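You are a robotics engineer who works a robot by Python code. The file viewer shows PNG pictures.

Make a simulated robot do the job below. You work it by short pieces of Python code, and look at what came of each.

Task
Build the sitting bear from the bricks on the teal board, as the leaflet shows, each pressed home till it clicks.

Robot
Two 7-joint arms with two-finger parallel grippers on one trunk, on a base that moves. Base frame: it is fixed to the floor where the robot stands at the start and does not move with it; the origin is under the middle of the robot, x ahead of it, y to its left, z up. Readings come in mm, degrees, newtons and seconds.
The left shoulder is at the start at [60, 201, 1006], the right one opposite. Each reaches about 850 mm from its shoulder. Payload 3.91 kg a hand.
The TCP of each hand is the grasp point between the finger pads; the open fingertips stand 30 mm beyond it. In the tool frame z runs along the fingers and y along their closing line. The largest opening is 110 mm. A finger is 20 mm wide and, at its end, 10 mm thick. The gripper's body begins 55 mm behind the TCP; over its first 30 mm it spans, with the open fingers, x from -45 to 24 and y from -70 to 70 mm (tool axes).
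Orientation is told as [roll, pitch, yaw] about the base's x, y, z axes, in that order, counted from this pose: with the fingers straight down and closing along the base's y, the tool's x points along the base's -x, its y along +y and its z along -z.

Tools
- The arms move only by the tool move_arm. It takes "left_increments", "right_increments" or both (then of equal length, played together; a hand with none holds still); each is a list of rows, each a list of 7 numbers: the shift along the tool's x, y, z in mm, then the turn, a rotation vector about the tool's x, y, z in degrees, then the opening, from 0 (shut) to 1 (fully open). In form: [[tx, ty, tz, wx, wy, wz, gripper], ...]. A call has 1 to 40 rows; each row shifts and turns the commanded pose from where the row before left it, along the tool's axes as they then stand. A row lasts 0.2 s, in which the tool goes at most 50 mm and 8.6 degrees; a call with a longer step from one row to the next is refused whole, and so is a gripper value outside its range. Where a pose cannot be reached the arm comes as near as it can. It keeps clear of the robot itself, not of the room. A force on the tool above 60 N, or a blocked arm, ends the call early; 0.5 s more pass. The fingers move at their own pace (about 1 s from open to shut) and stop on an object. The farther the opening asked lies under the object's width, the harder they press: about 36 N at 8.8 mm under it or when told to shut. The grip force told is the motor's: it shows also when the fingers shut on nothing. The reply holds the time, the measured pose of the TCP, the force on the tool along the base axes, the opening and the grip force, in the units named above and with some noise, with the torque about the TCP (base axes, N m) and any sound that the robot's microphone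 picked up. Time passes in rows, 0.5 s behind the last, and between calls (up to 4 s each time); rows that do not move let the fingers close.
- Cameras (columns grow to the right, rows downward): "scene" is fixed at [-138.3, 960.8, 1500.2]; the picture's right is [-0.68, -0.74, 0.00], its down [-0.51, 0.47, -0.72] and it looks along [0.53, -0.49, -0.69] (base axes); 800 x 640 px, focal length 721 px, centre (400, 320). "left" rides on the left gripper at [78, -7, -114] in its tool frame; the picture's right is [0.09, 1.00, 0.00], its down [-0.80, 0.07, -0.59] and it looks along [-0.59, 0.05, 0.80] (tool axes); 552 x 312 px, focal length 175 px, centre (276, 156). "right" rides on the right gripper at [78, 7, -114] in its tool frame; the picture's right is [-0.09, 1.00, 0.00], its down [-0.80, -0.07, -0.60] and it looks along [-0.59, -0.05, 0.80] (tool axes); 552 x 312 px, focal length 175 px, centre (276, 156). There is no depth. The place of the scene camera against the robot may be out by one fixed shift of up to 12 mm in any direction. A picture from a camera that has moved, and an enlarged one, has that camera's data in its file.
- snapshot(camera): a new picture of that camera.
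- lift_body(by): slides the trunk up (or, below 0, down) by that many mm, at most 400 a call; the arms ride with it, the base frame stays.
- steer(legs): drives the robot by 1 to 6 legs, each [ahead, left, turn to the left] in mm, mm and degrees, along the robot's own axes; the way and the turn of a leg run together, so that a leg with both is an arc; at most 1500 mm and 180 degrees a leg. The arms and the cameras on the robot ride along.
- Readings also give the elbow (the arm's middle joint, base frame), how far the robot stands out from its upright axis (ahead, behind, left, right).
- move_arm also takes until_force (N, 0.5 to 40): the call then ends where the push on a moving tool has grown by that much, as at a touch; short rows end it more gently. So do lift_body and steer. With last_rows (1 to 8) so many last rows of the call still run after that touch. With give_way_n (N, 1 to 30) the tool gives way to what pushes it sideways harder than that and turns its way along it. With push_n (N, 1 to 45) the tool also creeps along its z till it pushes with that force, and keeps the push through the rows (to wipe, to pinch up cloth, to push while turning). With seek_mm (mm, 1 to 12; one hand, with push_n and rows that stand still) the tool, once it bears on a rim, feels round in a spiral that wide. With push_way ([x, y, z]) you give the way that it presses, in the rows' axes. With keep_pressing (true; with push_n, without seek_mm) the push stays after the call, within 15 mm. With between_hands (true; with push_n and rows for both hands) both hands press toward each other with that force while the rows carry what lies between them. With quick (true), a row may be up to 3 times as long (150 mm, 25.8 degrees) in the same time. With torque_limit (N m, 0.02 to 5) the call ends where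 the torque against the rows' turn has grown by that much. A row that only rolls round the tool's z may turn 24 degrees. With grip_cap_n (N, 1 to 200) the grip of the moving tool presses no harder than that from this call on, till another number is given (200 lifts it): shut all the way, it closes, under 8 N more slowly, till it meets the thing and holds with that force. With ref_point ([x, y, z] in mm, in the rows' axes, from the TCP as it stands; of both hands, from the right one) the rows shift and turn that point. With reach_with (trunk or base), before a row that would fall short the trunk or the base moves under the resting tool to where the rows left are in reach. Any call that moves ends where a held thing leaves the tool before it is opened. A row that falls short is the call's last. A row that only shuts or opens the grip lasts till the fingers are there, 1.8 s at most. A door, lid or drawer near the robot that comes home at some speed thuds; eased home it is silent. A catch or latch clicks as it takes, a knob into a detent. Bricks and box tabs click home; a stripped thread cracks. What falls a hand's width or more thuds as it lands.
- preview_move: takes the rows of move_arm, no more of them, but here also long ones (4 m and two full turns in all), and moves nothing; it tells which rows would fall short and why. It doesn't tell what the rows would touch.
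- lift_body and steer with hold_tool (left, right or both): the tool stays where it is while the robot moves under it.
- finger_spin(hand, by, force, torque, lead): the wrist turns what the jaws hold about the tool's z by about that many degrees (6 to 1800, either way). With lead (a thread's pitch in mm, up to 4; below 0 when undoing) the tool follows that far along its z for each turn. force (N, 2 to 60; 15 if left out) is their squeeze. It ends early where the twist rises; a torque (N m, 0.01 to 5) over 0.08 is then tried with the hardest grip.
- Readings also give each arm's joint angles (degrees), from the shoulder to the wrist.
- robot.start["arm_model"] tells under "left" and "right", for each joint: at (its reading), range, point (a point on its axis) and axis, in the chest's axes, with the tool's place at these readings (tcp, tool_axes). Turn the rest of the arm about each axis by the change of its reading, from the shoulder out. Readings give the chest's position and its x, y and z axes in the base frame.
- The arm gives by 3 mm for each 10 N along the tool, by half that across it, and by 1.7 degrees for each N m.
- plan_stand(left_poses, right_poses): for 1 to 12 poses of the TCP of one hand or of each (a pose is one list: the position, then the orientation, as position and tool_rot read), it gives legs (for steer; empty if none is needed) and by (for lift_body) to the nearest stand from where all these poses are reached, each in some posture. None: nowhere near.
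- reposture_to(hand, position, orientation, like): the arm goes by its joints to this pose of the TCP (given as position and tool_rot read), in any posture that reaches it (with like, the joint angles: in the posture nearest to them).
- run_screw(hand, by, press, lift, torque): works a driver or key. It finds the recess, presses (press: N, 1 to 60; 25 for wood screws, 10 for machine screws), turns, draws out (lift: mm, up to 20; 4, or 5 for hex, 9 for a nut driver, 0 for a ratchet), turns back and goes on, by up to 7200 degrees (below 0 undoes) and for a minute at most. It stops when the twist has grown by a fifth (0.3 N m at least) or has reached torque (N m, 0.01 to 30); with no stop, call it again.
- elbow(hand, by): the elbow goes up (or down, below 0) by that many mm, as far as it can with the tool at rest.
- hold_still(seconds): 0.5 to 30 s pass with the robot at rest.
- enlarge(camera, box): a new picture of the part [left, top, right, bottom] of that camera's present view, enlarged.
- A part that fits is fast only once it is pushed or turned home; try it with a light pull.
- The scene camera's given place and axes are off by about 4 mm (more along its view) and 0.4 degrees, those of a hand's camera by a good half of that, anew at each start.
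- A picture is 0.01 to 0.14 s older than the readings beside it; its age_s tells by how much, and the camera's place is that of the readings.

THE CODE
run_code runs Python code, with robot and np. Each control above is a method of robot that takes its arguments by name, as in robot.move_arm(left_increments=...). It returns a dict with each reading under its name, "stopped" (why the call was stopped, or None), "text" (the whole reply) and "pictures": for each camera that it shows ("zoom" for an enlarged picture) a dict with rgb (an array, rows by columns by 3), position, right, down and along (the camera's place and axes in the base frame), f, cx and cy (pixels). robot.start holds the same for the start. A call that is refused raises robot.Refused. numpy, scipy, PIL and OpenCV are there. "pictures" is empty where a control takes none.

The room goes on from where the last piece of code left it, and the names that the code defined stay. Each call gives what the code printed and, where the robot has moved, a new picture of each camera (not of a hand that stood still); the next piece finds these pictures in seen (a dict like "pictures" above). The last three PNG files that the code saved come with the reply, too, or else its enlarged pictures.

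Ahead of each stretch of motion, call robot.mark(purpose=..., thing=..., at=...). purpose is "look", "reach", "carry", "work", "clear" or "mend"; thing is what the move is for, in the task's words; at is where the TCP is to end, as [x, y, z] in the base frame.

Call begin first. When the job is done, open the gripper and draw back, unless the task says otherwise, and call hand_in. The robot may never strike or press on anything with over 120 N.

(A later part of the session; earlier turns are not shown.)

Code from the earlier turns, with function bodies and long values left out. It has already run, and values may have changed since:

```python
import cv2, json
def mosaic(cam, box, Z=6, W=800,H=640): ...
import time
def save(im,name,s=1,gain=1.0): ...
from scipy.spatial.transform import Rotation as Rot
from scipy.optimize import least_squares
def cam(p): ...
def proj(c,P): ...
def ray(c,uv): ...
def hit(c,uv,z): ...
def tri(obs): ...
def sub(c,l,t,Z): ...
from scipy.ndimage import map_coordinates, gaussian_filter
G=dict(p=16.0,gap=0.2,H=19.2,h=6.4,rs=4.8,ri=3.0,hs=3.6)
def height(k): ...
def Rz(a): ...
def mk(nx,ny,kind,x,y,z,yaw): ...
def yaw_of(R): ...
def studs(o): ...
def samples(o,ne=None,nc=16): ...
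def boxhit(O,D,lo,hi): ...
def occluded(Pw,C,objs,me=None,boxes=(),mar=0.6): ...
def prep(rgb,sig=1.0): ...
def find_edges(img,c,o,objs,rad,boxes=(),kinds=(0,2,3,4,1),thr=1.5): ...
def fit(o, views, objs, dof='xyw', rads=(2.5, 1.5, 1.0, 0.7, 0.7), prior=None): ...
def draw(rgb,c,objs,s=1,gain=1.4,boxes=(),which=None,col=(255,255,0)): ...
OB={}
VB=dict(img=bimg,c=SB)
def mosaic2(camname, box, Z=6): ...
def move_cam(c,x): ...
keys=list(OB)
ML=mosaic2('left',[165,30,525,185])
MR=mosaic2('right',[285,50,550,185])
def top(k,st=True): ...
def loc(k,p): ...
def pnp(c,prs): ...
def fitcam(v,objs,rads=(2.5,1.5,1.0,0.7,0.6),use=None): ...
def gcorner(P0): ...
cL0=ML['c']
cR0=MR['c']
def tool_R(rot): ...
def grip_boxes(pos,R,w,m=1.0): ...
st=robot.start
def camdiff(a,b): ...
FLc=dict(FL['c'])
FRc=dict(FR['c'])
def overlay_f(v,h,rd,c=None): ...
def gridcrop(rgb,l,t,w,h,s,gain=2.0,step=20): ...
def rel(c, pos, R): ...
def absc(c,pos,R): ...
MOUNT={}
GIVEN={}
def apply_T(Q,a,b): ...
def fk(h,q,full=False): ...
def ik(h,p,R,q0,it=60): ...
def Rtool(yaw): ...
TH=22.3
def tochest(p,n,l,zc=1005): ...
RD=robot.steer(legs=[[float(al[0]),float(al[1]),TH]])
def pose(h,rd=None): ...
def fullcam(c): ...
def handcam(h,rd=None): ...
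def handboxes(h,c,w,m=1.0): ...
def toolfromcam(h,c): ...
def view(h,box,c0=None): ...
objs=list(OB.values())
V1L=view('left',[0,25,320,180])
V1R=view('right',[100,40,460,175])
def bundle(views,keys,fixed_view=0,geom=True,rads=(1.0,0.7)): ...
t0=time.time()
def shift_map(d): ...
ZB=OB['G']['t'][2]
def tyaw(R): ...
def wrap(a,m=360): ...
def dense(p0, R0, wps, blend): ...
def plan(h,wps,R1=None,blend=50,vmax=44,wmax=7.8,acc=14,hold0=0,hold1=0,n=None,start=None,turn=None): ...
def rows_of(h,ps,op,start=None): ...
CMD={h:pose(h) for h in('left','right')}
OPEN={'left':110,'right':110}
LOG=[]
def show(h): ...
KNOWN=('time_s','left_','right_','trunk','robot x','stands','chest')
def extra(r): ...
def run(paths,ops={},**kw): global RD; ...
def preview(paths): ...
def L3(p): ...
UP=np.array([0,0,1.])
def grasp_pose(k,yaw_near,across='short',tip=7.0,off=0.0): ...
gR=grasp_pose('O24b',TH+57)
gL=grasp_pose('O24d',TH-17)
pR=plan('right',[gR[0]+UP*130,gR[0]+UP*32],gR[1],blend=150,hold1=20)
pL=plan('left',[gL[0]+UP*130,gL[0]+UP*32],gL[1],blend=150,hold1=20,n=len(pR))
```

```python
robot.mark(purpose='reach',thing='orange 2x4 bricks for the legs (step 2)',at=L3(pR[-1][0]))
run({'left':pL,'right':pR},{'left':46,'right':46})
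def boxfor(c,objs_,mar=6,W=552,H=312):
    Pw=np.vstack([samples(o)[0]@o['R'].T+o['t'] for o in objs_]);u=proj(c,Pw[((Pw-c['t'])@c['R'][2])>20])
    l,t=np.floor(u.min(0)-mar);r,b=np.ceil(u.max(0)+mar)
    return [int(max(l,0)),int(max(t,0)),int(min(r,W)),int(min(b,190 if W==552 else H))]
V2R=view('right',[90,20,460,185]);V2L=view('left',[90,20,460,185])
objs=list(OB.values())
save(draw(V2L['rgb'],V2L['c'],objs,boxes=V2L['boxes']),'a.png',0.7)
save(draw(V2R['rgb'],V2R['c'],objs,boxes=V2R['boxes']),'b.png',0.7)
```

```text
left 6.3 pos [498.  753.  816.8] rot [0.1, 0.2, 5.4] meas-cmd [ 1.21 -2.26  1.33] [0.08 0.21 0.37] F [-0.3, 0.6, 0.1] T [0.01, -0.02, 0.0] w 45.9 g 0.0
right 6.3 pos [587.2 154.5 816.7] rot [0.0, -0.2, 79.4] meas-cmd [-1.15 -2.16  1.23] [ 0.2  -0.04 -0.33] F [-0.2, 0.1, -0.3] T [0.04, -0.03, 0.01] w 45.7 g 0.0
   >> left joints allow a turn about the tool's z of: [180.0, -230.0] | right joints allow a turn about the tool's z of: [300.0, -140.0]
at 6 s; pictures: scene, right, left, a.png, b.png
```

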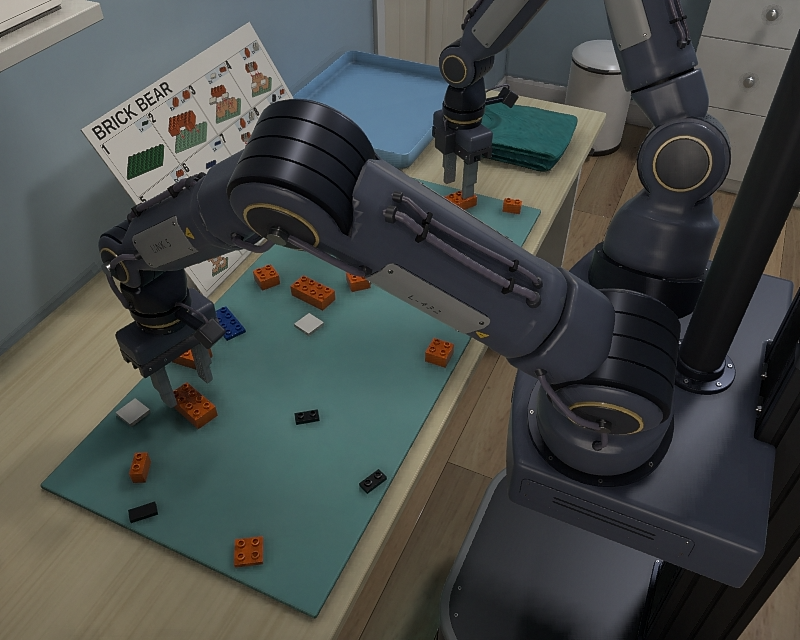

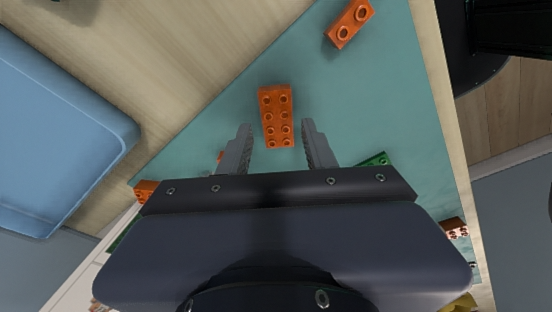

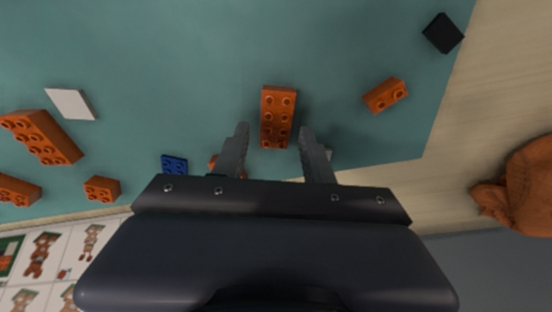

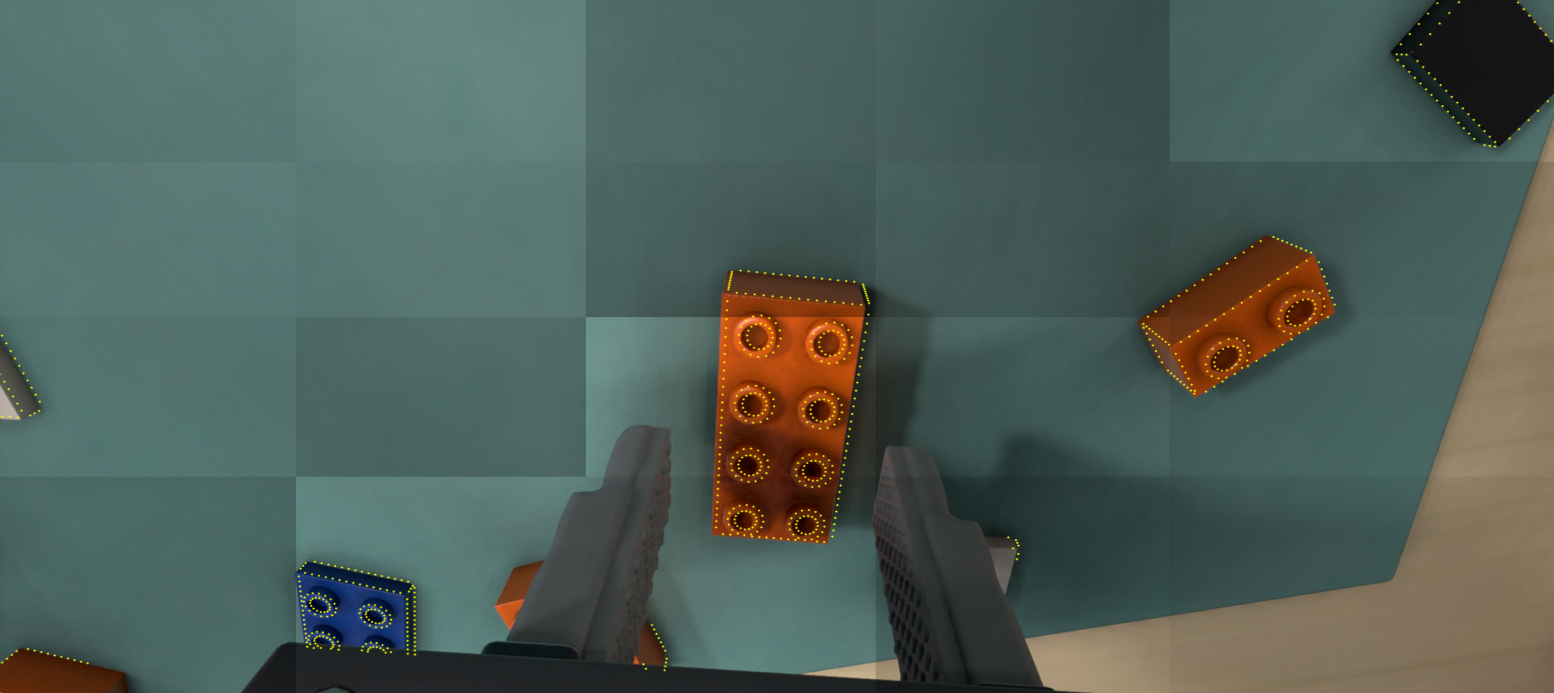

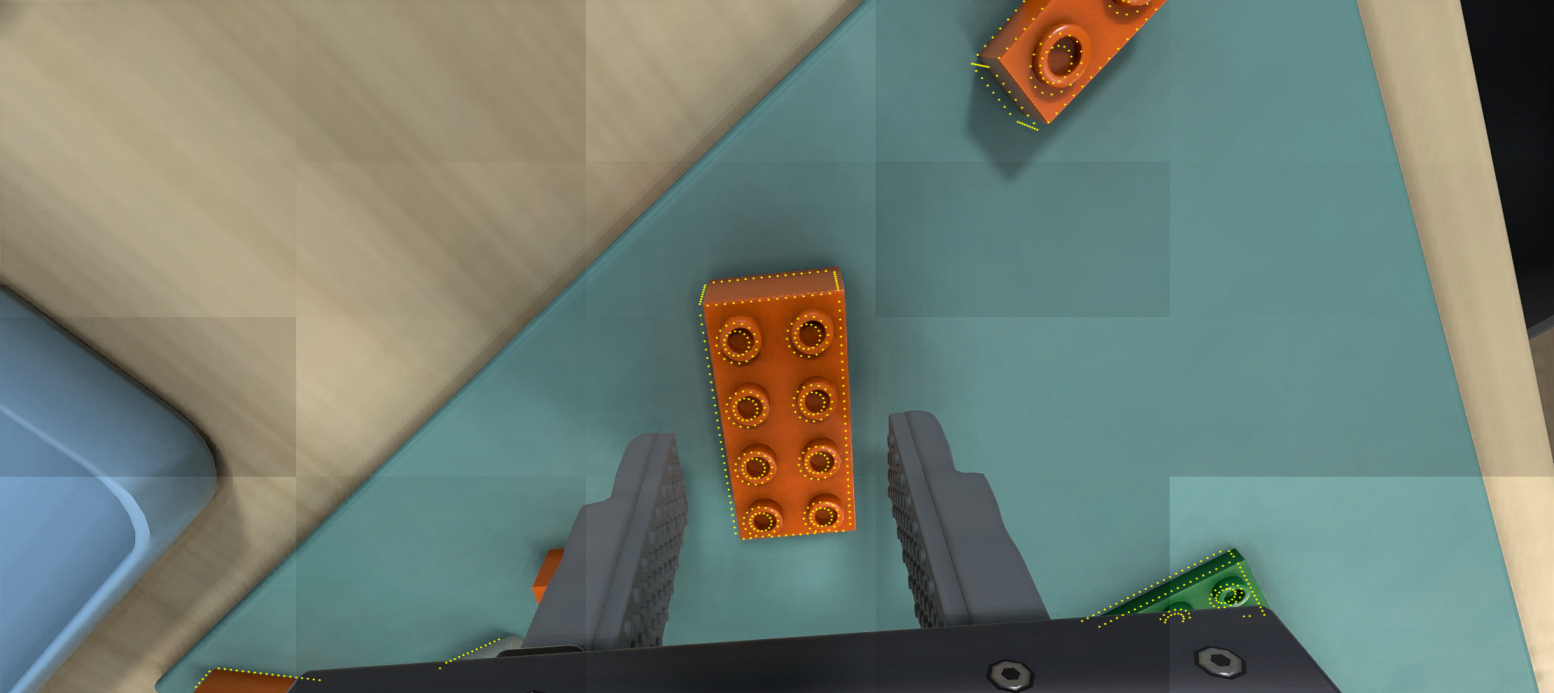

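```python
print(RD['text'])
def mosaic2(camname, box, Z=6):
    W,H=(800,640) if camname=='scene' else (552,312)
    f0={'scene':720.6}.get(camname,174.6)
    l,t,r_,b=box
    w,h=W/Z,H/Z
    out=np.zeros((int((b-t)*Z),int((r_-l)*Z),3),np.float32);wsum=np.zeros(out.shape[:2],np.float32)
    nx=max(1,int(np.ceil((r_-l-4)/(w-4))));ny=max(1,int(np.ceil((b-t-4)/(h-4))))
    xs=np.linspace(l,r_-w,nx) if nx>1 else [max(0,min((l+r_-w)/2,W-w))]
    ys=np.linspace(t,b-h,ny) if ny>1 else [max(0,min((t+b-h)/2,H-h))]
    cs=[]
    ref=robot.snapshot(camera=camname)['pictures'][camname]['rgb'].astype(np.float32)
    for y0 in ys:
        for x0 in xs:
            x0=int(round(x0));y0=int(round(y0))
            z=robot.enlarge(camera=camname,box=[x0,y0,x0+w,y0+h])['pictures']['zoom']
            k=Z*f0/z['f'];rgb=z['rgb'].astype(np.float32)
            rgb*=ref[y0:int(y0+h),x0:int(x0+w)].mean((0,1))/rgb.mean((0,1))
            M=np.array([[k,0,Z*(W/2-l)-k*z['cx']+0.5*k-0.5],[0,k,Z*(H/2-t)-k*z['cy']+0.5*k-0.5]])
            im=cv2.warpAffine(rgb,M,(out.shape[1],out.shape[0]),flags=cv2.INTER_CUBIC,borderMode=cv2.BORDER_REPLICATE)
            wy=np.minimum(np.arange(H),np.arange(H)[::-1])+.2;wx=np.minimum(np.arange(W),np.arange(W)[::-1])+.2
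            m=cv2.warpAffine((np.minimum(wy,20)[:,None]*np.minimum(wx,20)[None]).astype(np.float32),M,(out.shape[1],out.shape[0]),flags=cv2.INTER_LINEAR)
            out+=im*m[...,None];wsum+=m;cs.append(cam(z))
    out=np.clip(out/np.maximum(wsum,1e-6)[...,None],0,255)
    c=dict(cs[0]);c.update(f=f0*Z,cx=(W/2-l)*Z,cy=(H/2-t)*Z)
    return dict(rgb=out.astype(np.uint8),c=c,cs=cs,img=prep(out),full=ref.astype(np.uint8))
V2R=view('right',[120,0,420,175]);V2L=view('left',[30,5,480,185])
def report(v):
    t,R=toolfromcam(v['h'],v['c']);p,Rr=v['pose']
    print(v['h'],'tool vis-read',(t-p).round(2),np.degrees(Rot.from_matrix(R@Rr.T).as_rotvec()).round(2),'cam vis-given',camdiff(v['c'],v['given']))
for v in(V2L,V2R):
    print(fitcam(v,objs));report(v)
save(draw(V2L['rgb'],V2L['c'],objs,boxes=V2L['boxes'])[350:1000,1100:1900],'a.png',1.5)
save(draw(V2R['rgb'],V2R['c'],objs,boxes=V2R['boxes'])[400:1000,550:1350],'b.png',1.5)
```

```text
time_s: 6.3
left_position: [498.0, 753.0, 816.8]
left_tool_rot: [0.1, 0.2, 5.4]
left_wrist_force: [-0.3, 0.6, 0.1]
left_wrist_torque: [0.01, -0.02, 0.0]
left_width: 45.9
left_gripper_force: 0.0
left_joint angles: [7.9, 48.5, 3.1, 78.2, -27.8, 54.6, -6.6]
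left_elbow: [248.5, 699.1, 1206.5]
right_position: [587.2, 154.5, 816.7]
right_tool_rot: [0.0, -0.2, 79.4]
right_wrist_force: [-0.2, 0.1, -0.3]
right_wrist_torque: [0.04, -0.03, 0.01]
right_width: 45.7
right_gripper_force: 0.0
right_joint angles: [-1.2, 31.5, -23.6, 109.9, -11.8, 34.6, -66.0]
right_elbow: [414.6, 109.2, 1277.3]
left joints allow a turn about the tool's z of: [180.0, -230.0]
right joints allow a turn about the tool's z of: [300.0, -140.0]
trunk travel left (down, up): [-450.0, 140.0]
robot x, y, heading: [82.4, 291.4, 22.7]
stands out: [611.0, 287.0, 377.0, 411.0]
chest position: [82.7, 295.4, 1006.1]
chest axes: [[0.9234, 0.3839, -0.0023], [-0.3839, 0.9234, 0.0], [0.0021, 0.0008, 1.0]]
(1157, np.float64(0.06044163408441618))
left tool vis-read [-0.53  1.04 -0.54] [-0.   -0.27 -0.11] cam vis-given (array([-4.98,  2.72, -0.39]), array([ 0.13, -0.23, -0.01]))
(612, np.float64(0.06380111996072461))
right tool vis-read [ 1.33  0.95 -1.63] [-0.16 -0.05 -0.12] cam vis-given (array([0.2 , 1.56, 0.22]), array([-0.15, -0.03, -0.42]))
at 6 s; pictures: a.png, b.png
```

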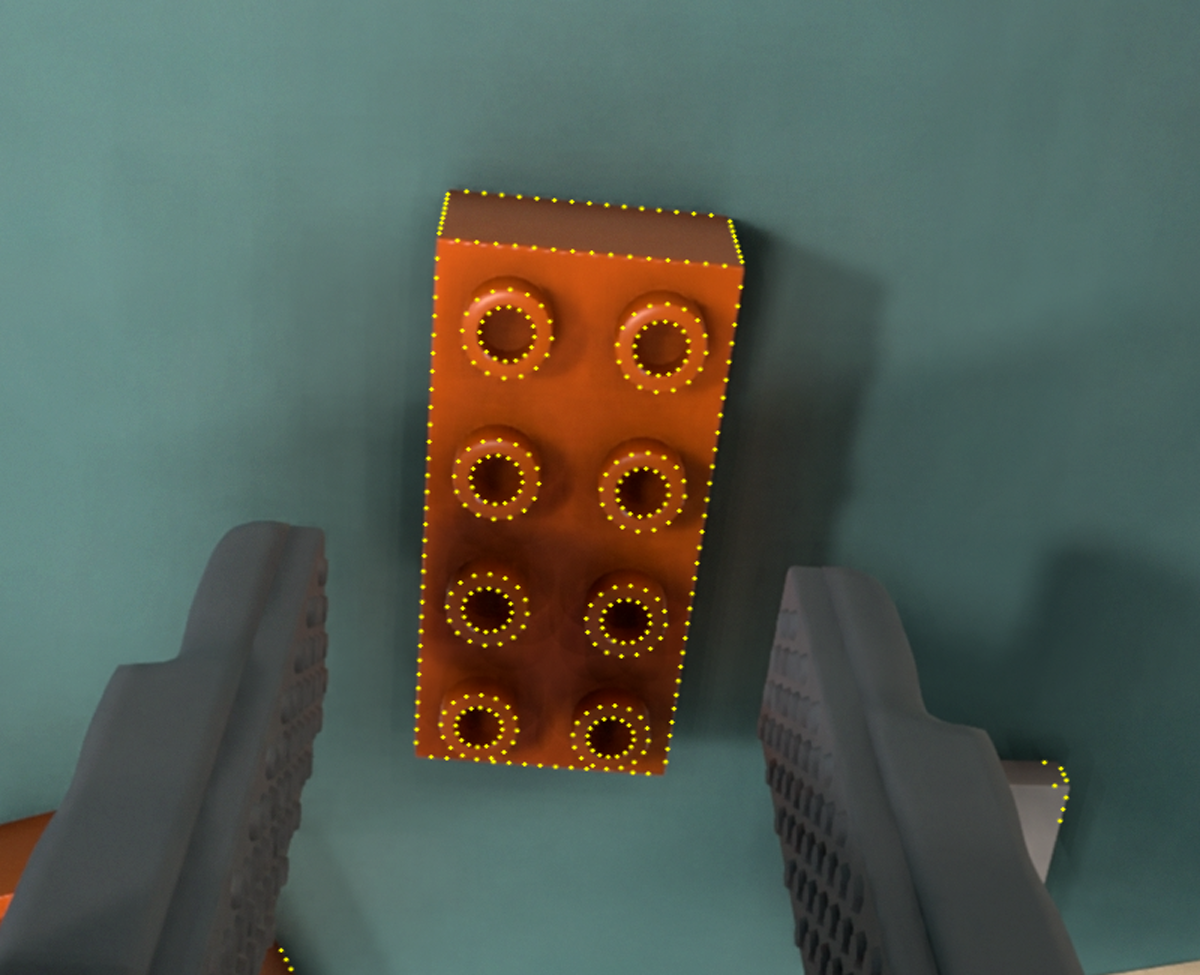

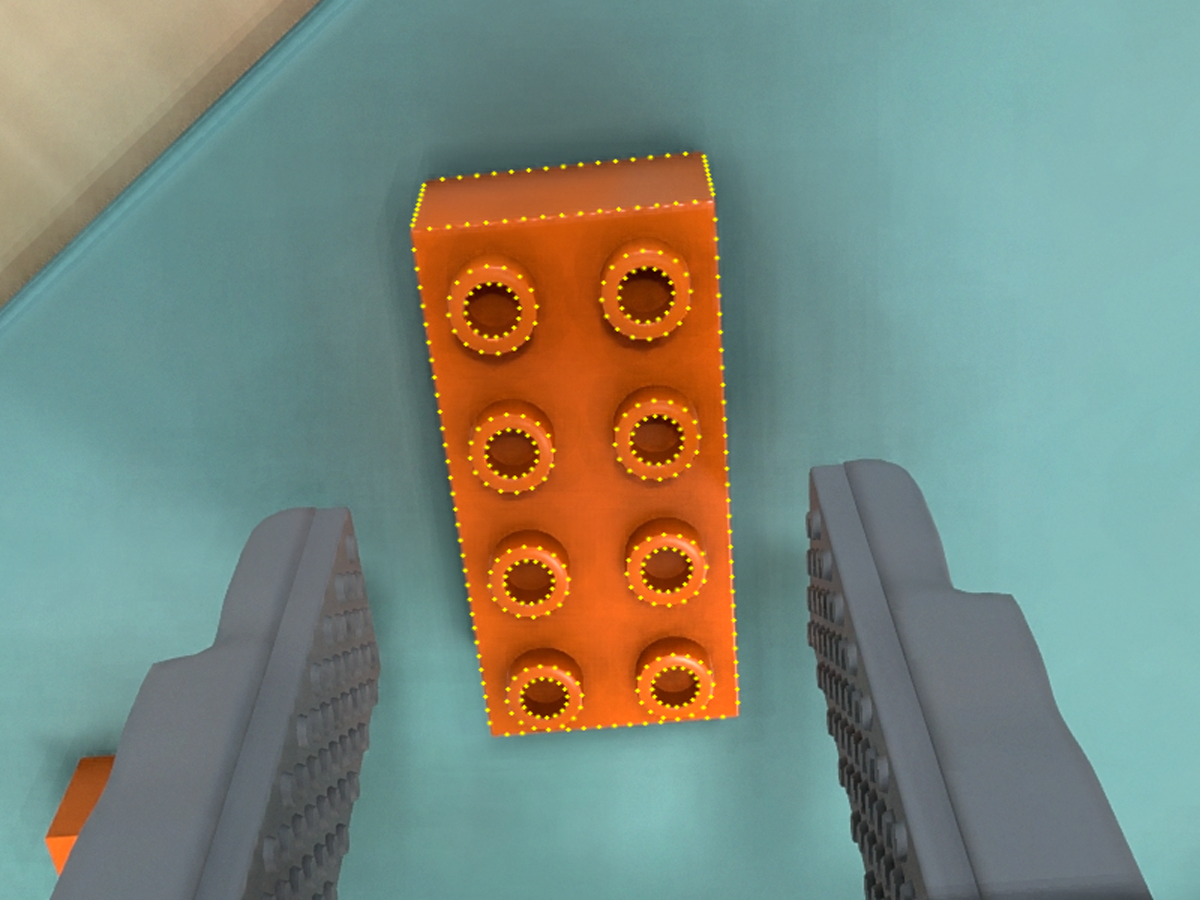

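```python
save(np.hstack([gridcrop(V2L['rgb'],1220,680,130,190,5,1.8),gridcrop(V2L['rgb'],1580,700,130,190,5,1.8)]),'a.png')
save(np.hstack([gridcrop(V2R['rgb'],700,715,130,190,5,1.8),gridcrop(V2R['rgb'],1060,685,130,190,5,1.8)]),'b.png')
```

```text
at 6 s; pictures: a.png, b.png
```

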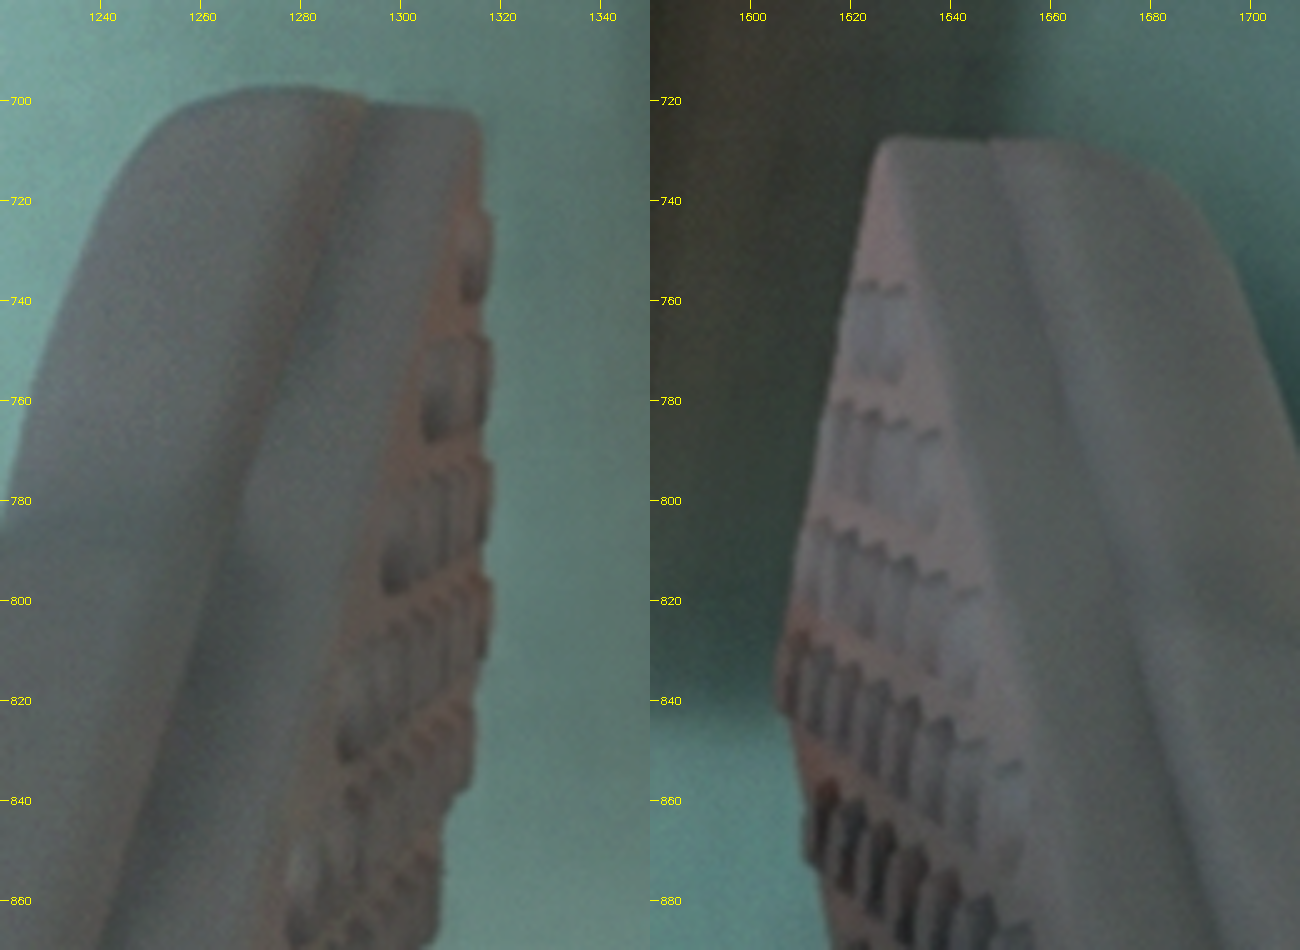

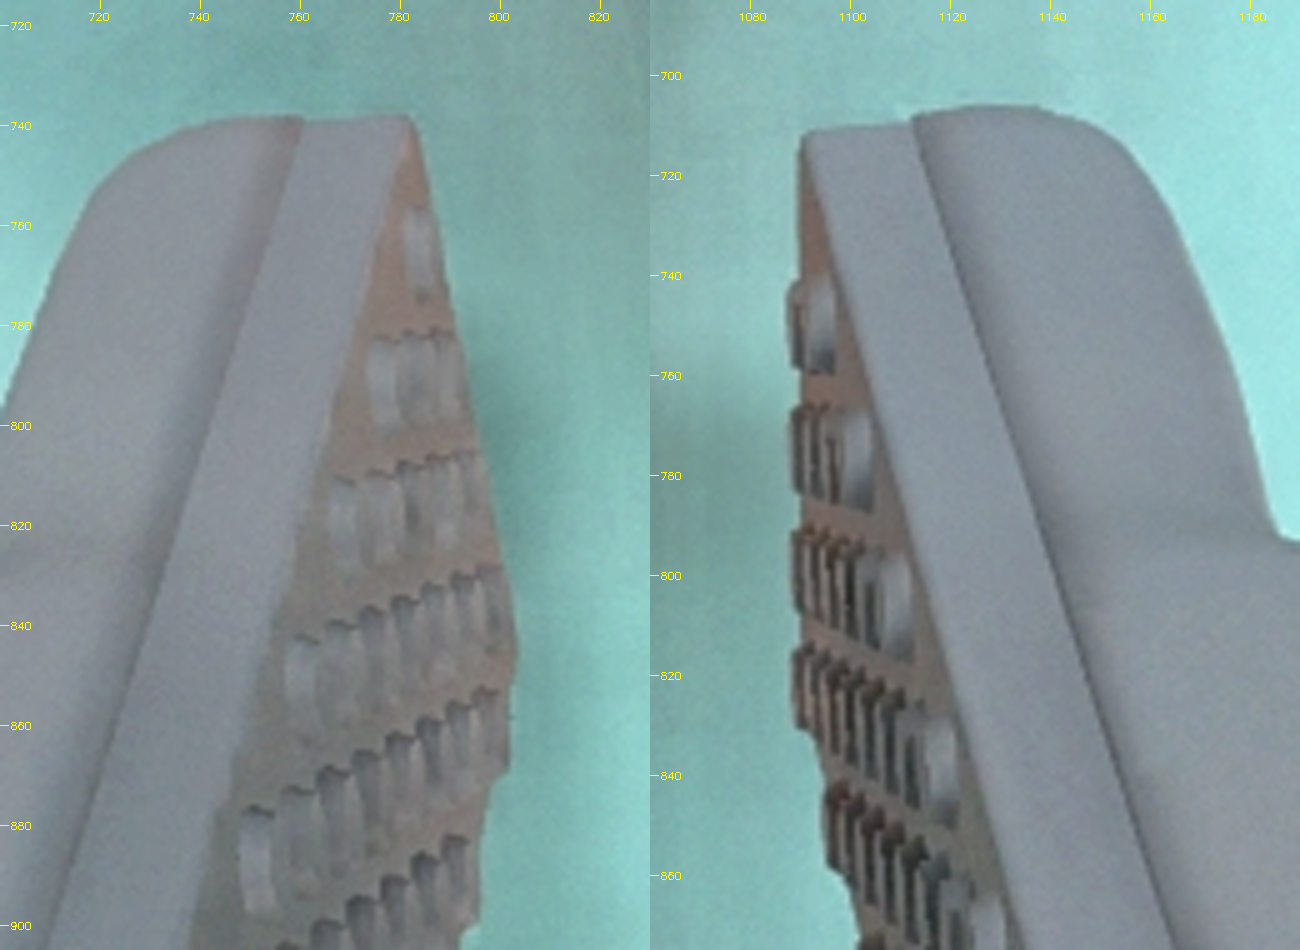

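```python
FPTS={'left':[(FLc,110,[(1,-1,379.3,66.5),(-1,-1,394.3,179),(1,1,1112.3,126),(-1,1,1078.5,230.5)]),(V2L['c'],46,[(1,-1,1316.6,702),(1,1,1625.8,727),(-1,1,1604.4,837.6)])],
'right':[(FRc,110,[(1,-1,368.3,131.5),(-1,-1,403,235.8),(1,1,1095.8,69),(-1,1,1082.3,183)]),(V2R['c'],46,[(1,-1,782.4,738),(-1,-1,804,846),(1,1,1090,711.2)])]}
CAL=[ML,MR,V1L,V1R,V2L,V2R]
CAL=[dict(h=v['h'],c=v['c'],pose=v['pose']) for v in CAL]
def calib(apply=True):
    M0=dict(MOUNT);piv=OB['G']['t'].copy()
    def res(x):
        out=[];Ms={'left':move_cam(M0['left'],x[:6]),'right':move_cam(M0['right'],x[6:12])}
        a=9.6+x[12];d=x[13];Q=Rot.from_rotvec(np.radians(x[17:20])).as_matrix()
        for h in Ms:
            for c,w,ps in FPTS[h]:
                cc=dict(c,R=Ms[h]['R'],t=Ms[h]['t'])
                for sx,sy,u,v in ps: out+=list((proj(cc,[sx*a,sy*(w/2+d),30])-[u,v])/0.7)
        nf=len(out)
        for i,v in enumerate(CAL):
            M=Ms[v['h']];R=Q@v['c']['R'].T@M['R'];t=Q@(v['c']['t']-piv)+piv+x[14:17]-R@M['t']
            out+=list((t-v['pose'][0])/(0.7 if i>1 else np.array([2,2,.7])))+list(np.degrees(Rot.from_matrix(R@v['pose'][1].T).as_rotvec())/0.12)
        return np.r_[out,x[17:20]/0.2]
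    s=least_squares(res,np.zeros(20));x=s.x;print(x.round(2));print(s.fun.round(1))
    print('sd',np.sqrt(np.diag(np.linalg.inv(s.jac.T@s.jac))).round(2))
    if apply:
        MOUNT['left']=move_cam(M0['left'],x[:6]);MOUNT['right']=move_cam(M0['right'],x[6:12])
        Q=Rot.from_rotvec(np.radians([0,0,x[19]])).as_matrix()
    print(MOUNT['left']['t'],MOUNT['right']['t'])
    return x
x=calib()
for v in(V2L,V2R): report(v)
```

```text
[ 1.34  0.22 -0.24  0.08 -0.34  0.02  0.05  0.82 -0.84  0.2   0.13  0.15
  0.11  0.38 -0.42 -0.87  1.27 -0.05 -0.1  -0.04]
[-0.4  0.2  0.4  0.8  0.2  0.4 -0.6  1.4 -0.5  0.4 -0.1  0.7  1.1 -4.
  0.2 -0.6  0.1  1.8  0.4 -0.4 -0.3  0.1  0.3 -0.6 -0.  -0.2 -0.5  0.1
 -0.4  0.3  1.3 -0.2 -0.4  0.2 -0.5  0.7  0.2 -0.3 -0.4  0.1  0.  -0.9
 -0.4  0.6  0.6  0.  -0.9 -0.4  0.3  0.4  0.6 -0.8 -0.2  0.3 -0.5 -0.1
 -0.3 -1.1  1.4  0.5 -1.  -0.3  0.1 -0.1 -0.2 -0.5 -0.2]
sd [0.29 0.25 0.31 0.07 0.1  0.05 0.27 0.25 0.31 0.07 0.09 0.05 0.04 0.08
 0.44 0.38 0.42 0.05 0.07 0.05]
[  80.89987594   -5.23005578 -113.50017099] [  77.68803881    7.14045606 -116.87691499]
left tool vis-read [ 0.14  1.05 -1.25] [ 0.04  0.07 -0.09] cam vis-given (array([-4.98,  2.72, -0.39]), array([ 0.13, -0.23, -0.01]))
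right tool vis-read [ 1.6   1.24 -2.31] [0.01 0.12 0.03] cam vis-given (array([0.2 , 1.56, 0.22]), array([-0.15, -0.03, -0.42]))
at 6 s; pictures: none, as the robot has not moved
```

```python
d=np.array([-0.42,-0.87,1.27]);shift_map(d)
for v in CAL+[V2L,V2R]: v['c']=dict(v['c'],t=v['c']['t']+d)
ZB=OB['G']['t'][2];print(ZB)
for v in(V2L,V2R):
    t,R=toolfromcam(v['h'],v['c']);print(t-CMD[v['h']][0],np.degrees(Rot.from_matrix(R@CMD[v['h']][1].T).as_rotvec()));CMD[v['h']]=(t,R)
gR=grasp_pose('O24b',TH+57)
robot.mark(purpose='reach',thing='orange 2x4 brick (right leg)',at=L3(gR[0]))
ps=plan('right',[gR[0]],gR[1],hold1=15)
print(len(ps))
run({'right':ps+[ps[-1]]},{'right':[46]*len(ps)+[20]})
```

```text
747.7361310601975
[ 0.93441083 -2.07496921  1.3586764 ] [0.12457814 0.27659366 0.27447516]
[ 0.02650905 -1.78316427  0.18989487] [ 0.20524288  0.08456259 -0.30125545]
3
right 8.0 pos [586.1 156.7 785.3] rot [-0.2, 0.0, 79.7] meas-cmd [-1.83  0.91  0.56] [-0.04 -0.2  -0.03] F [-0.4, 0.6, 0.0] T [0.01, 0.0, 0.0] w 30.4 g 35.8
   >> right joints allow a turn about the tool's z of: [300.0, -140.0]
at 8 s; pictures: scene, right
```

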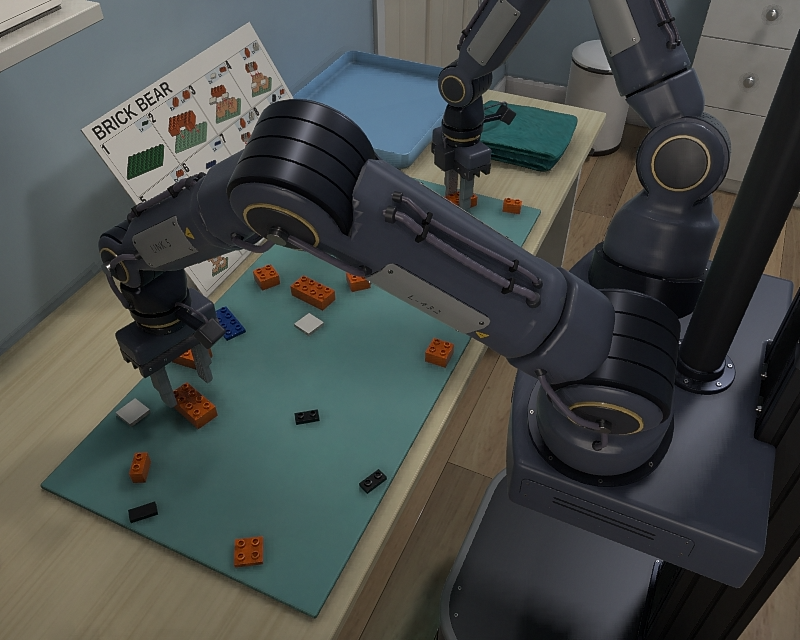

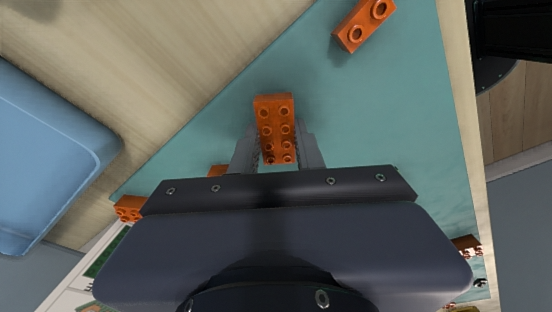

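```python
HH,hh=19.2,6.4
def slot(c,r,z,along):  # centre column, centre row, height over the plate's underside, long side along 'u' or 'v'
    g=OB['G'];return g['t']+g['R']@np.array([(3.5-c)*16,(2.5-r)*16,z]),g['R']@Rz(0 if along=='u' else 90)
HELD={};BUILT=['G']
def fitcam2(v,objs,use,rads=(3,2,1.2,0.8,0.6),Rprior=None,sr=0.2):
    for rad in rads:
        c0=v['c'];L=[];v['boxes']=handboxes(v['h'],c0,v['w'])
        for k,(tr,Rr) in v.get('held',{}).items():
            t,R=toolfromcam(v['h'],c0);OB[k]['t']=t+R@tr;OB[k]['R']=R@Rr
        for o in use:
            idx,E,n,w=find_edges(v['img'],c0,o,objs,rad,v['boxes'])
            if len(idx): L.append((samples(o)[0][idx]@o['R'].T+o['t'],E,n,w))
        Pw,E,n,w=[np.concatenate(a) for a in zip(*L)]
        sc=c0['f']/((Pw-c0['t'])@c0['R'][2]);piv=np.median(Pw,0)
        def mv(x):
            Q=Rot.from_rotvec(np.radians(x[3:])).as_matrix();return dict(c0,R=c0['R']@Q.T,t=piv+Q@(c0['t']-piv)+x[:3])
        def res(x):
            c=mv(x);r=((proj(c,Pw)-E)*n).sum(1)/sc*w
            fs=max(rad/4,0.15);r=np.sign(r)*fs*np.sqrt(np.log1p((r/fs)**2))
            if Rprior is not None: r=np.r_[r,0.25*np.degrees(Rot.from_matrix(c['R'].T@Rprior).as_rotvec())/sr]
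            return r
        s=least_squares(res,np.zeros(6));v['c']=mv(s.x)
    v['boxes']=handboxes(v['h'],v['c'],v['w'])
    return len(w),round(float(np.median(np.abs(s.fun))),3)
def sync_held():
    for h,(k,tr,Rr) in HELD.items():
        t,R=CMD[h];OB[k]['t']=t+R@tr;OB[k]['R']=R@Rr
def take(h,k):
    t,R=CMD[h];HELD[h]=(k,R.T@(OB[k]['t']-t),R.T@OB[k]['R'])
def inhand(h,v,rads=(2.5,1.5,1.0,0.7,0.6),dof='xyzabw'):
    k=HELD[h][0];t,R=toolfromcam(h,v['c']);o=OB[k];o['t']=t+R@HELD[h][1];o['R']=R@HELD[h][2]
    r=fit(o,[v],list(OB.values()),dof=dof,rads=rads)
    HELD[h]=(k,R.T@(o['t']-t),R.T@o['R'])
    e=Rot.from_matrix(np.diag([-1.,1,-1])@HELD[h][2]).as_euler('zyx',degrees=True)
    print(' in hand',k,HELD[h][1].round(2),'yaw,tilts',np.r_[wrap(e[0],90),e[1:]].round(2),r)
def crop_show(v,name,ks,mar=25,s=1,gain=1.5):
    im=draw(v['rgb'],v['c'],list(OB.values()),boxes=v.get('boxes',()),gain=gain)
    u=np.vstack([proj(v['c'],samples(OB[k])[0]@OB[k]['R'].T+OB[k]['t']) for k in ks])
    l,t=np.maximum(u.min(0)-mar*6,0).astype(int);r,b=(u.max(0)+mar*6).astype(int)
    im=im[t:b,l:r];s=min(s,1400/im.shape[1]);save(im,name,s)
take('right','O24b')
v=view('right',[230,85,322,180],fullcam(absc(MOUNT['right'],*CMD['right'])))
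inhand('right',v);crop_show(v,'a.png',['O24b'])
def place_pose(h,sl,yaw_near,up=0):
    k,tr,Rr=HELD[h];t,R=sl;best=None
    for a in((0,90,180,270) if OB[k]['nx']==OB[k]['ny'] else (0,180)):
        Rt=R@Rz(a)@Rr.T;d=abs(wrap(tyaw(Rt)-yaw_near))
        if best is None or d<best[0]: best=(d,t+UP*up-Rt@tr,Rt)
    return best[1:]
SL=slot(5.5,2.5,hh,'v');pp=place_pose('right',SL,TH,up=12)
print(pp[0],tyaw(pp[1]))
p0=CMD['right'][0]
ps=plan('right',[p0+UP*50,np.r_[pp[0][:2],p0[2]+50],pp[0]],pp[1],blend=30,hold0=25,hold1=10)
print(len(ps));preview({'right':ps})
```

```text
in hand O24b [ 0.35  0.04 36.89] yaw,tilts [-0.09 -0.05  0.13] (346, 0.06208964787658186)
[501.50551857 288.11833368 803.02999143] 22.36358997947751
12
every row is in reach
at 8 s; pictures: scene, a.png
```

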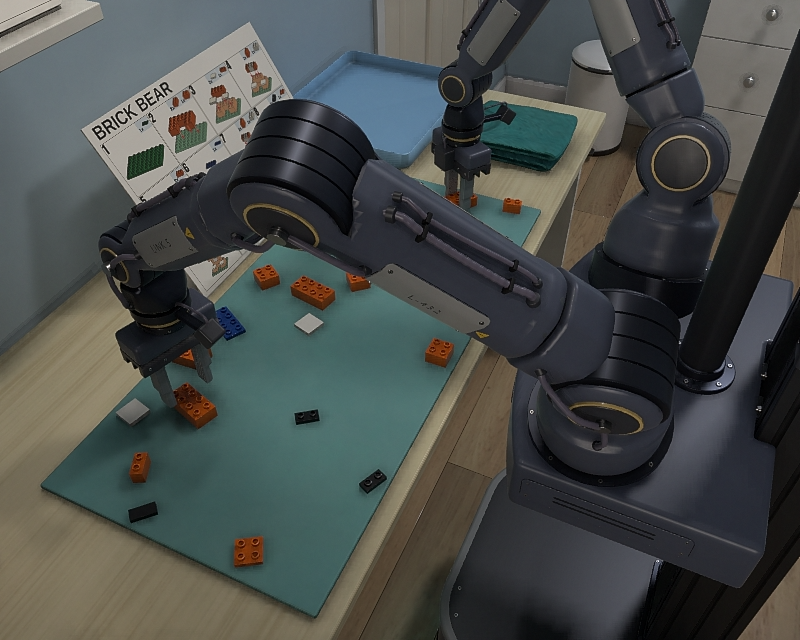

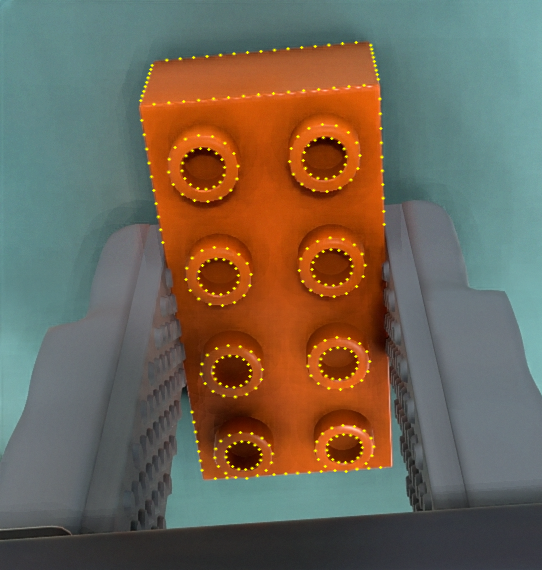

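```python
robot.mark(purpose='carry',thing='orange 2x4 brick (right leg)',at=L3(pp[0]))
run({'right':ps})
def look(h,ks,extra_mar=8,update=True,rads=(3,2,1.2,0.8,0.6),box=None):
    sync_held();c0=fullcam(absc(MOUNT[h],*CMD[h]));al=list(ks)+([HELD[h][0]] if h in HELD else [])
    v=view(h,box or boxfor(c0,[OB[k] for k in al],extra_mar),c0);v['held']={}
    if h in HELD: inhand(h,v);v['held']={HELD[h][0]:HELD[h][1:]}
    r=fitcam2(v,list(OB.values()),[OB[k] for k in ks],rads=rads,Rprior=MOUNT[h]['R']@pose(h)[1].T@np.eye(3) if False else (pose(h)[1]@MOUNT[h]['R'].T))
    t,R=toolfromcam(h,v['c'])
    print(' look',h,r,'vis-cmd',(t-CMD[h][0]).round(2),np.degrees(Rot.from_matrix(R@CMD[h][1].T).as_rotvec()).round(2),'vis-read',(t-pose(h)[0]).round(2),np.degrees(Rot.from_matrix(R@pose(h)[1].T).as_rotvec()).round(2))
    if update: CMD[h]=(t,R);sync_held()
    return v
def err(k,sl):
    t,R=sl;g=OB['G']['R'];e=g.T@(OB[k]['t']-t);Q=g.T@OB[k]['R']@R.T@g
    a=Rot.from_matrix(Q).as_euler('zyx',degrees=True);a[0]=wrap(a[0],90)
    if abs(Rot.from_matrix(Q).as_euler('zyx',degrees=True)[0])>45:
        n=g.T@OB[k]['R'][:,2];a[1]=np.degrees(n[0]);a[2]=-np.degrees(n[1])
    print(' ',k,'off slot (left, front, up)',e.round(2),'yaw,tilts',a.round(2));return e,a
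v=look('right',['G']);err('O24b',SL);crop_show(v,'a.png',['G','O24b'],5)
```

```text
right 10.9 pos [499.  288.2 803.5] rot [-0.3, 0.1, 22.4] meas-cmd [-2.51  0.08  0.47] [-0.17 -0.02  0.04] F [0.0, 1.0, 0.2] T [0.01, 0.03, 0.02] w 30.4 g 36.1
   >> right joints allow a turn about the tool's z of: [220.0, -230.0]
 in hand O24b [5.300e-01 3.000e-02 3.671e+01] yaw,tilts [-0.02  0.17  0.09] (346, 0.0659213032297053)
 look right (714, 0.153) vis-cmd [ 15.52   1.73 -50.7 ] [24.86 33.35  7.41] vis-read [ 18.03   1.65 -51.17] [25.02 33.39  7.34]
  O24b off slot (left, front, up) [ 15.57  -0.95 -29.14] yaw,tilts [ 16.05 -32.86  27.14]
at 11 s; pictures: scene, right, a.png
```

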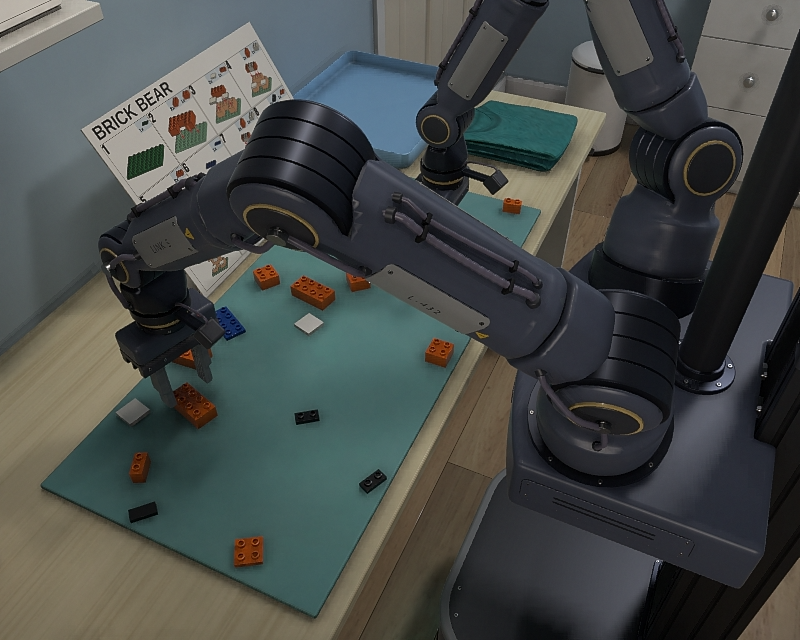

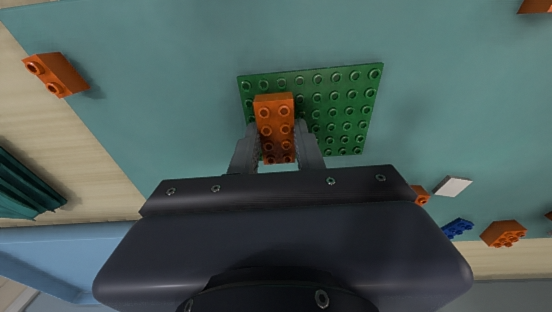

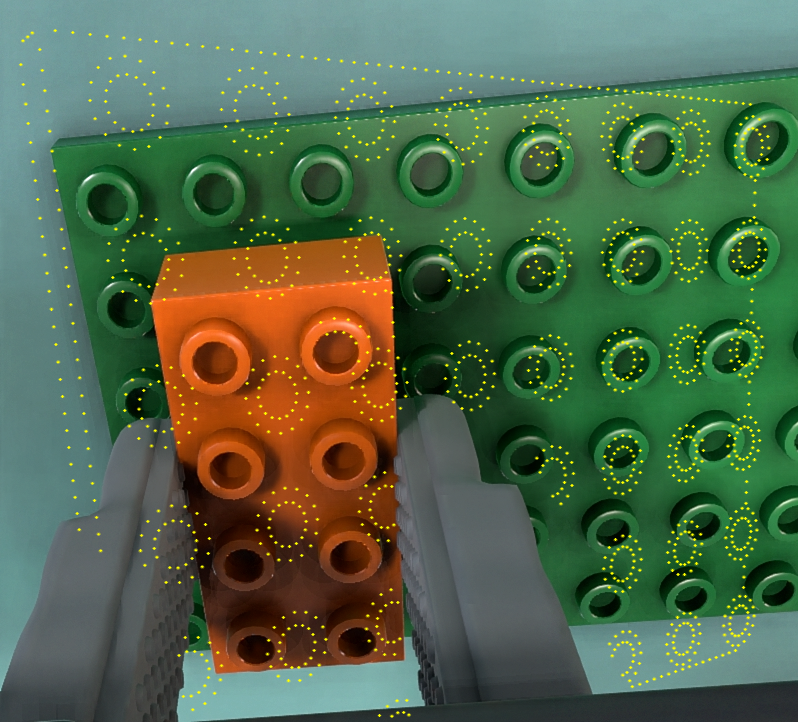

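```python
CMD['right']=ps[-1]
def coarse(v,use,rng=4.0,step=0.5,axes=None):
    c=v['c'];objs=list(OB.values());L=[]
    for o in use:
        P,T,K=samples(o);Pw=P@o['R'].T+o['t'];Tw=T@o['R'].T
        ok=~occluded(Pw,c['t'],objs,o,v.get('boxes',()),mar=1.5)&((Pw-c['t'])@c['R'][2]>20)
        L.append((Pw[ok],Tw[ok]))
    Pw,Tw=[np.concatenate(a) for a in zip(*L)]
    tv=proj(c,Pw+0.1*Tw)-proj(c,Pw);tv/=np.linalg.norm(tv,axis=1)[:,None]+1e-12;n=np.c_[-tv[:,1],tv[:,0]]
    if 'gx' not in v:
        im=np.stack([gaussian_filter(a,1.5) for a in v['img']]);v['gy'],v['gx']=np.gradient(im,axis=(1,2))
    H,W=v['img'].shape[1:];best=[];ax=np.eye(3)[:2] if axes is None else axes
    for a in np.arange(-rng,rng+.01,step):
        for b in np.arange(-rng,rng+.01,step):
            d=a*ax[0]+b*ax[1];u=np.floor(proj(c,Pw+d)).astype(int);ok=(u[:,0]>=0)&(u[:,0]<W)&(u[:,1]>=0)&(u[:,1]<H)
            g=v['gx'][:,u[ok,1],u[ok,0]]*n[ok,0]+v['gy'][:,u[ok,1],u[ok,0]]*n[ok,1]
            best.append((np.sqrt(np.minimum(np.linalg.norm(g,axis=0),8)).sum()/len(Pw),d))
    return max(best,key=lambda t:t[0])[1]
def refit(v,ks,update=True,rads=(1.2,0.9,0.7,0.6,0.5),rng=4):
    h=v['h'];v['held']={}
    if h in HELD:
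        k=HELD[h][0];t,R=toolfromcam(h,v['c']);OB[k]['t']=t+R@HELD[h][1];OB[k]['R']=R@HELD[h][2]
        d=coarse(v,[OB[k]],3);HELD[h]=(k,HELD[h][1]+R.T@d,HELD[h][2])
        inhand(h,v,rads=(1.5,1.0,0.8,0.6,0.5));v['held']={HELD[h][0]:HELD[h][1:]}
    use=[OB[k] for k in ks]
    d=coarse(v,use,rng);v['c']=dict(v['c'],t=v['c']['t']-d)
    r=fitcam2(v,list(OB.values()),use,rads=rads,Rprior=MOUNT[h]['R']@pose(h)[1].T)
    t,R=toolfromcam(h,v['c'])
    print(' look',h,r,'vis-cmd',(t-CMD[h][0]).round(2),np.degrees(Rot.from_matrix(R@CMD[h][1].T).as_rotvec()).round(2),'vis-read',(t-pose(h)[0]).round(2),np.degrees(Rot.from_matrix(R@pose(h)[1].T).as_rotvec()).round(2))
    if update: CMD[h]=(t,R);sync_held()
    return v
def look(h,ks,extra_mar=8,box=None,**kw):
    sync_held();c0=fullcam(absc(MOUNT[h],*CMD[h]));al=list(ks)+([HELD[h][0]] if h in HELD else [])
    v=view(h,box or boxfor(c0,[OB[k] for k in al],extra_mar),c0)
    return refit(v,ks,**kw)
np.set_printoptions(suppress=True,linewidth=200)
v=look('right',['G']);err('O24b',SL);crop_show(v,'a.png',['G','O24b'],5,1.4)
```

```text
in hand O24b [ 0.53  0.04 36.72] yaw,tilts [-0.01  0.16  0.1 ] (346, 0.06567753107525326)
 look right (1111, 0.065) vis-cmd [-2.64 -0.44 -0.22] [-0.17  0.02  0.14] vis-read [-0.14 -0.52 -0.69] [-0.    0.04  0.11]
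  O24b off slot (left, front, up) [ 0.5   2.84 11.95] yaw,tilts [0.22 0.19 0.29]
at 11 s; pictures: a.png
```

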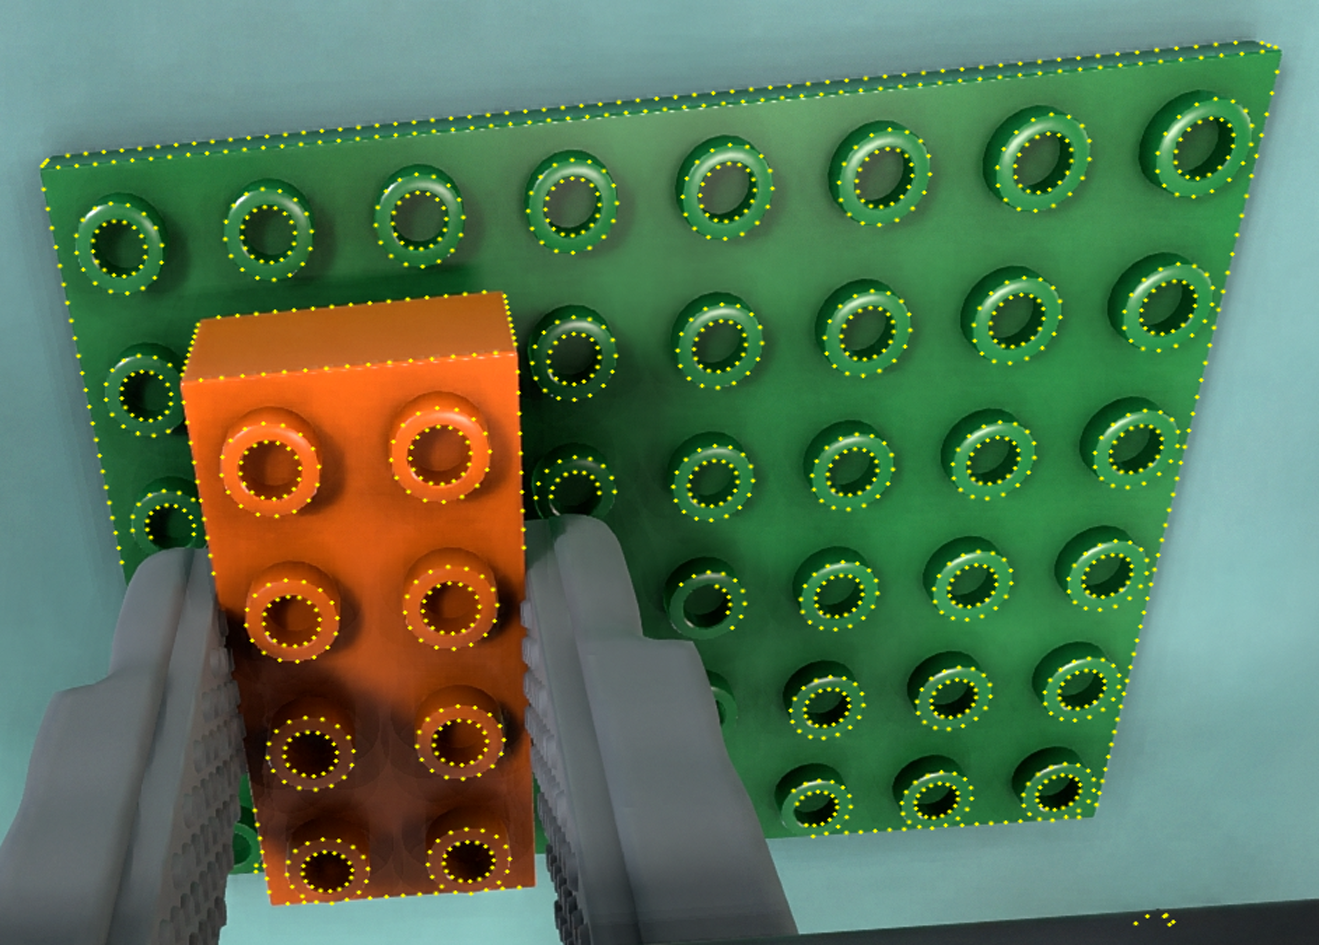

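```python
pp=place_pose('right',SL,TH,up=6)
robot.mark(purpose='carry',thing='orange 2x4 brick (right leg)',at=L3(pp[0]))
run({'right':plan('right',[pp[0]],pp[1],n=2)})
v=look('right',['G']);err('O24b',SL);crop_show(v,'a.png',['G','O24b'],5,1)
```

```text
right 11.5 pos [501.2 288.2 797.9] rot [-0.1, -0.2, 22.2] meas-cmd [-0.35  0.09  1.04] [ 0.02 -0.04 -0.09] F [-0.4, -1.0, -0.3] T [0.02, 0.01, -0.01] w 30.4 g 36.2
   >> right joints allow a turn about the tool's z of: [220.0, -230.0]
 in hand O24b [ 0.51  0.03 36.74] yaw,tilts [-0.02  0.16  0.08] (346, 0.07055881202532374)
 look right (1131, 0.065) vis-cmd [0.14 0.19 1.01] [-0.03 -0.05  0.07] vis-read [ 0.49  0.1  -0.03] [-0.04 -0.01  0.16]
  O24b off slot (left, front, up) [ 0.08 -0.24  6.99] yaw,tilts [ 0.06  0.06 -0.03]
at 12 s; pictures: scene, right, a.png
```

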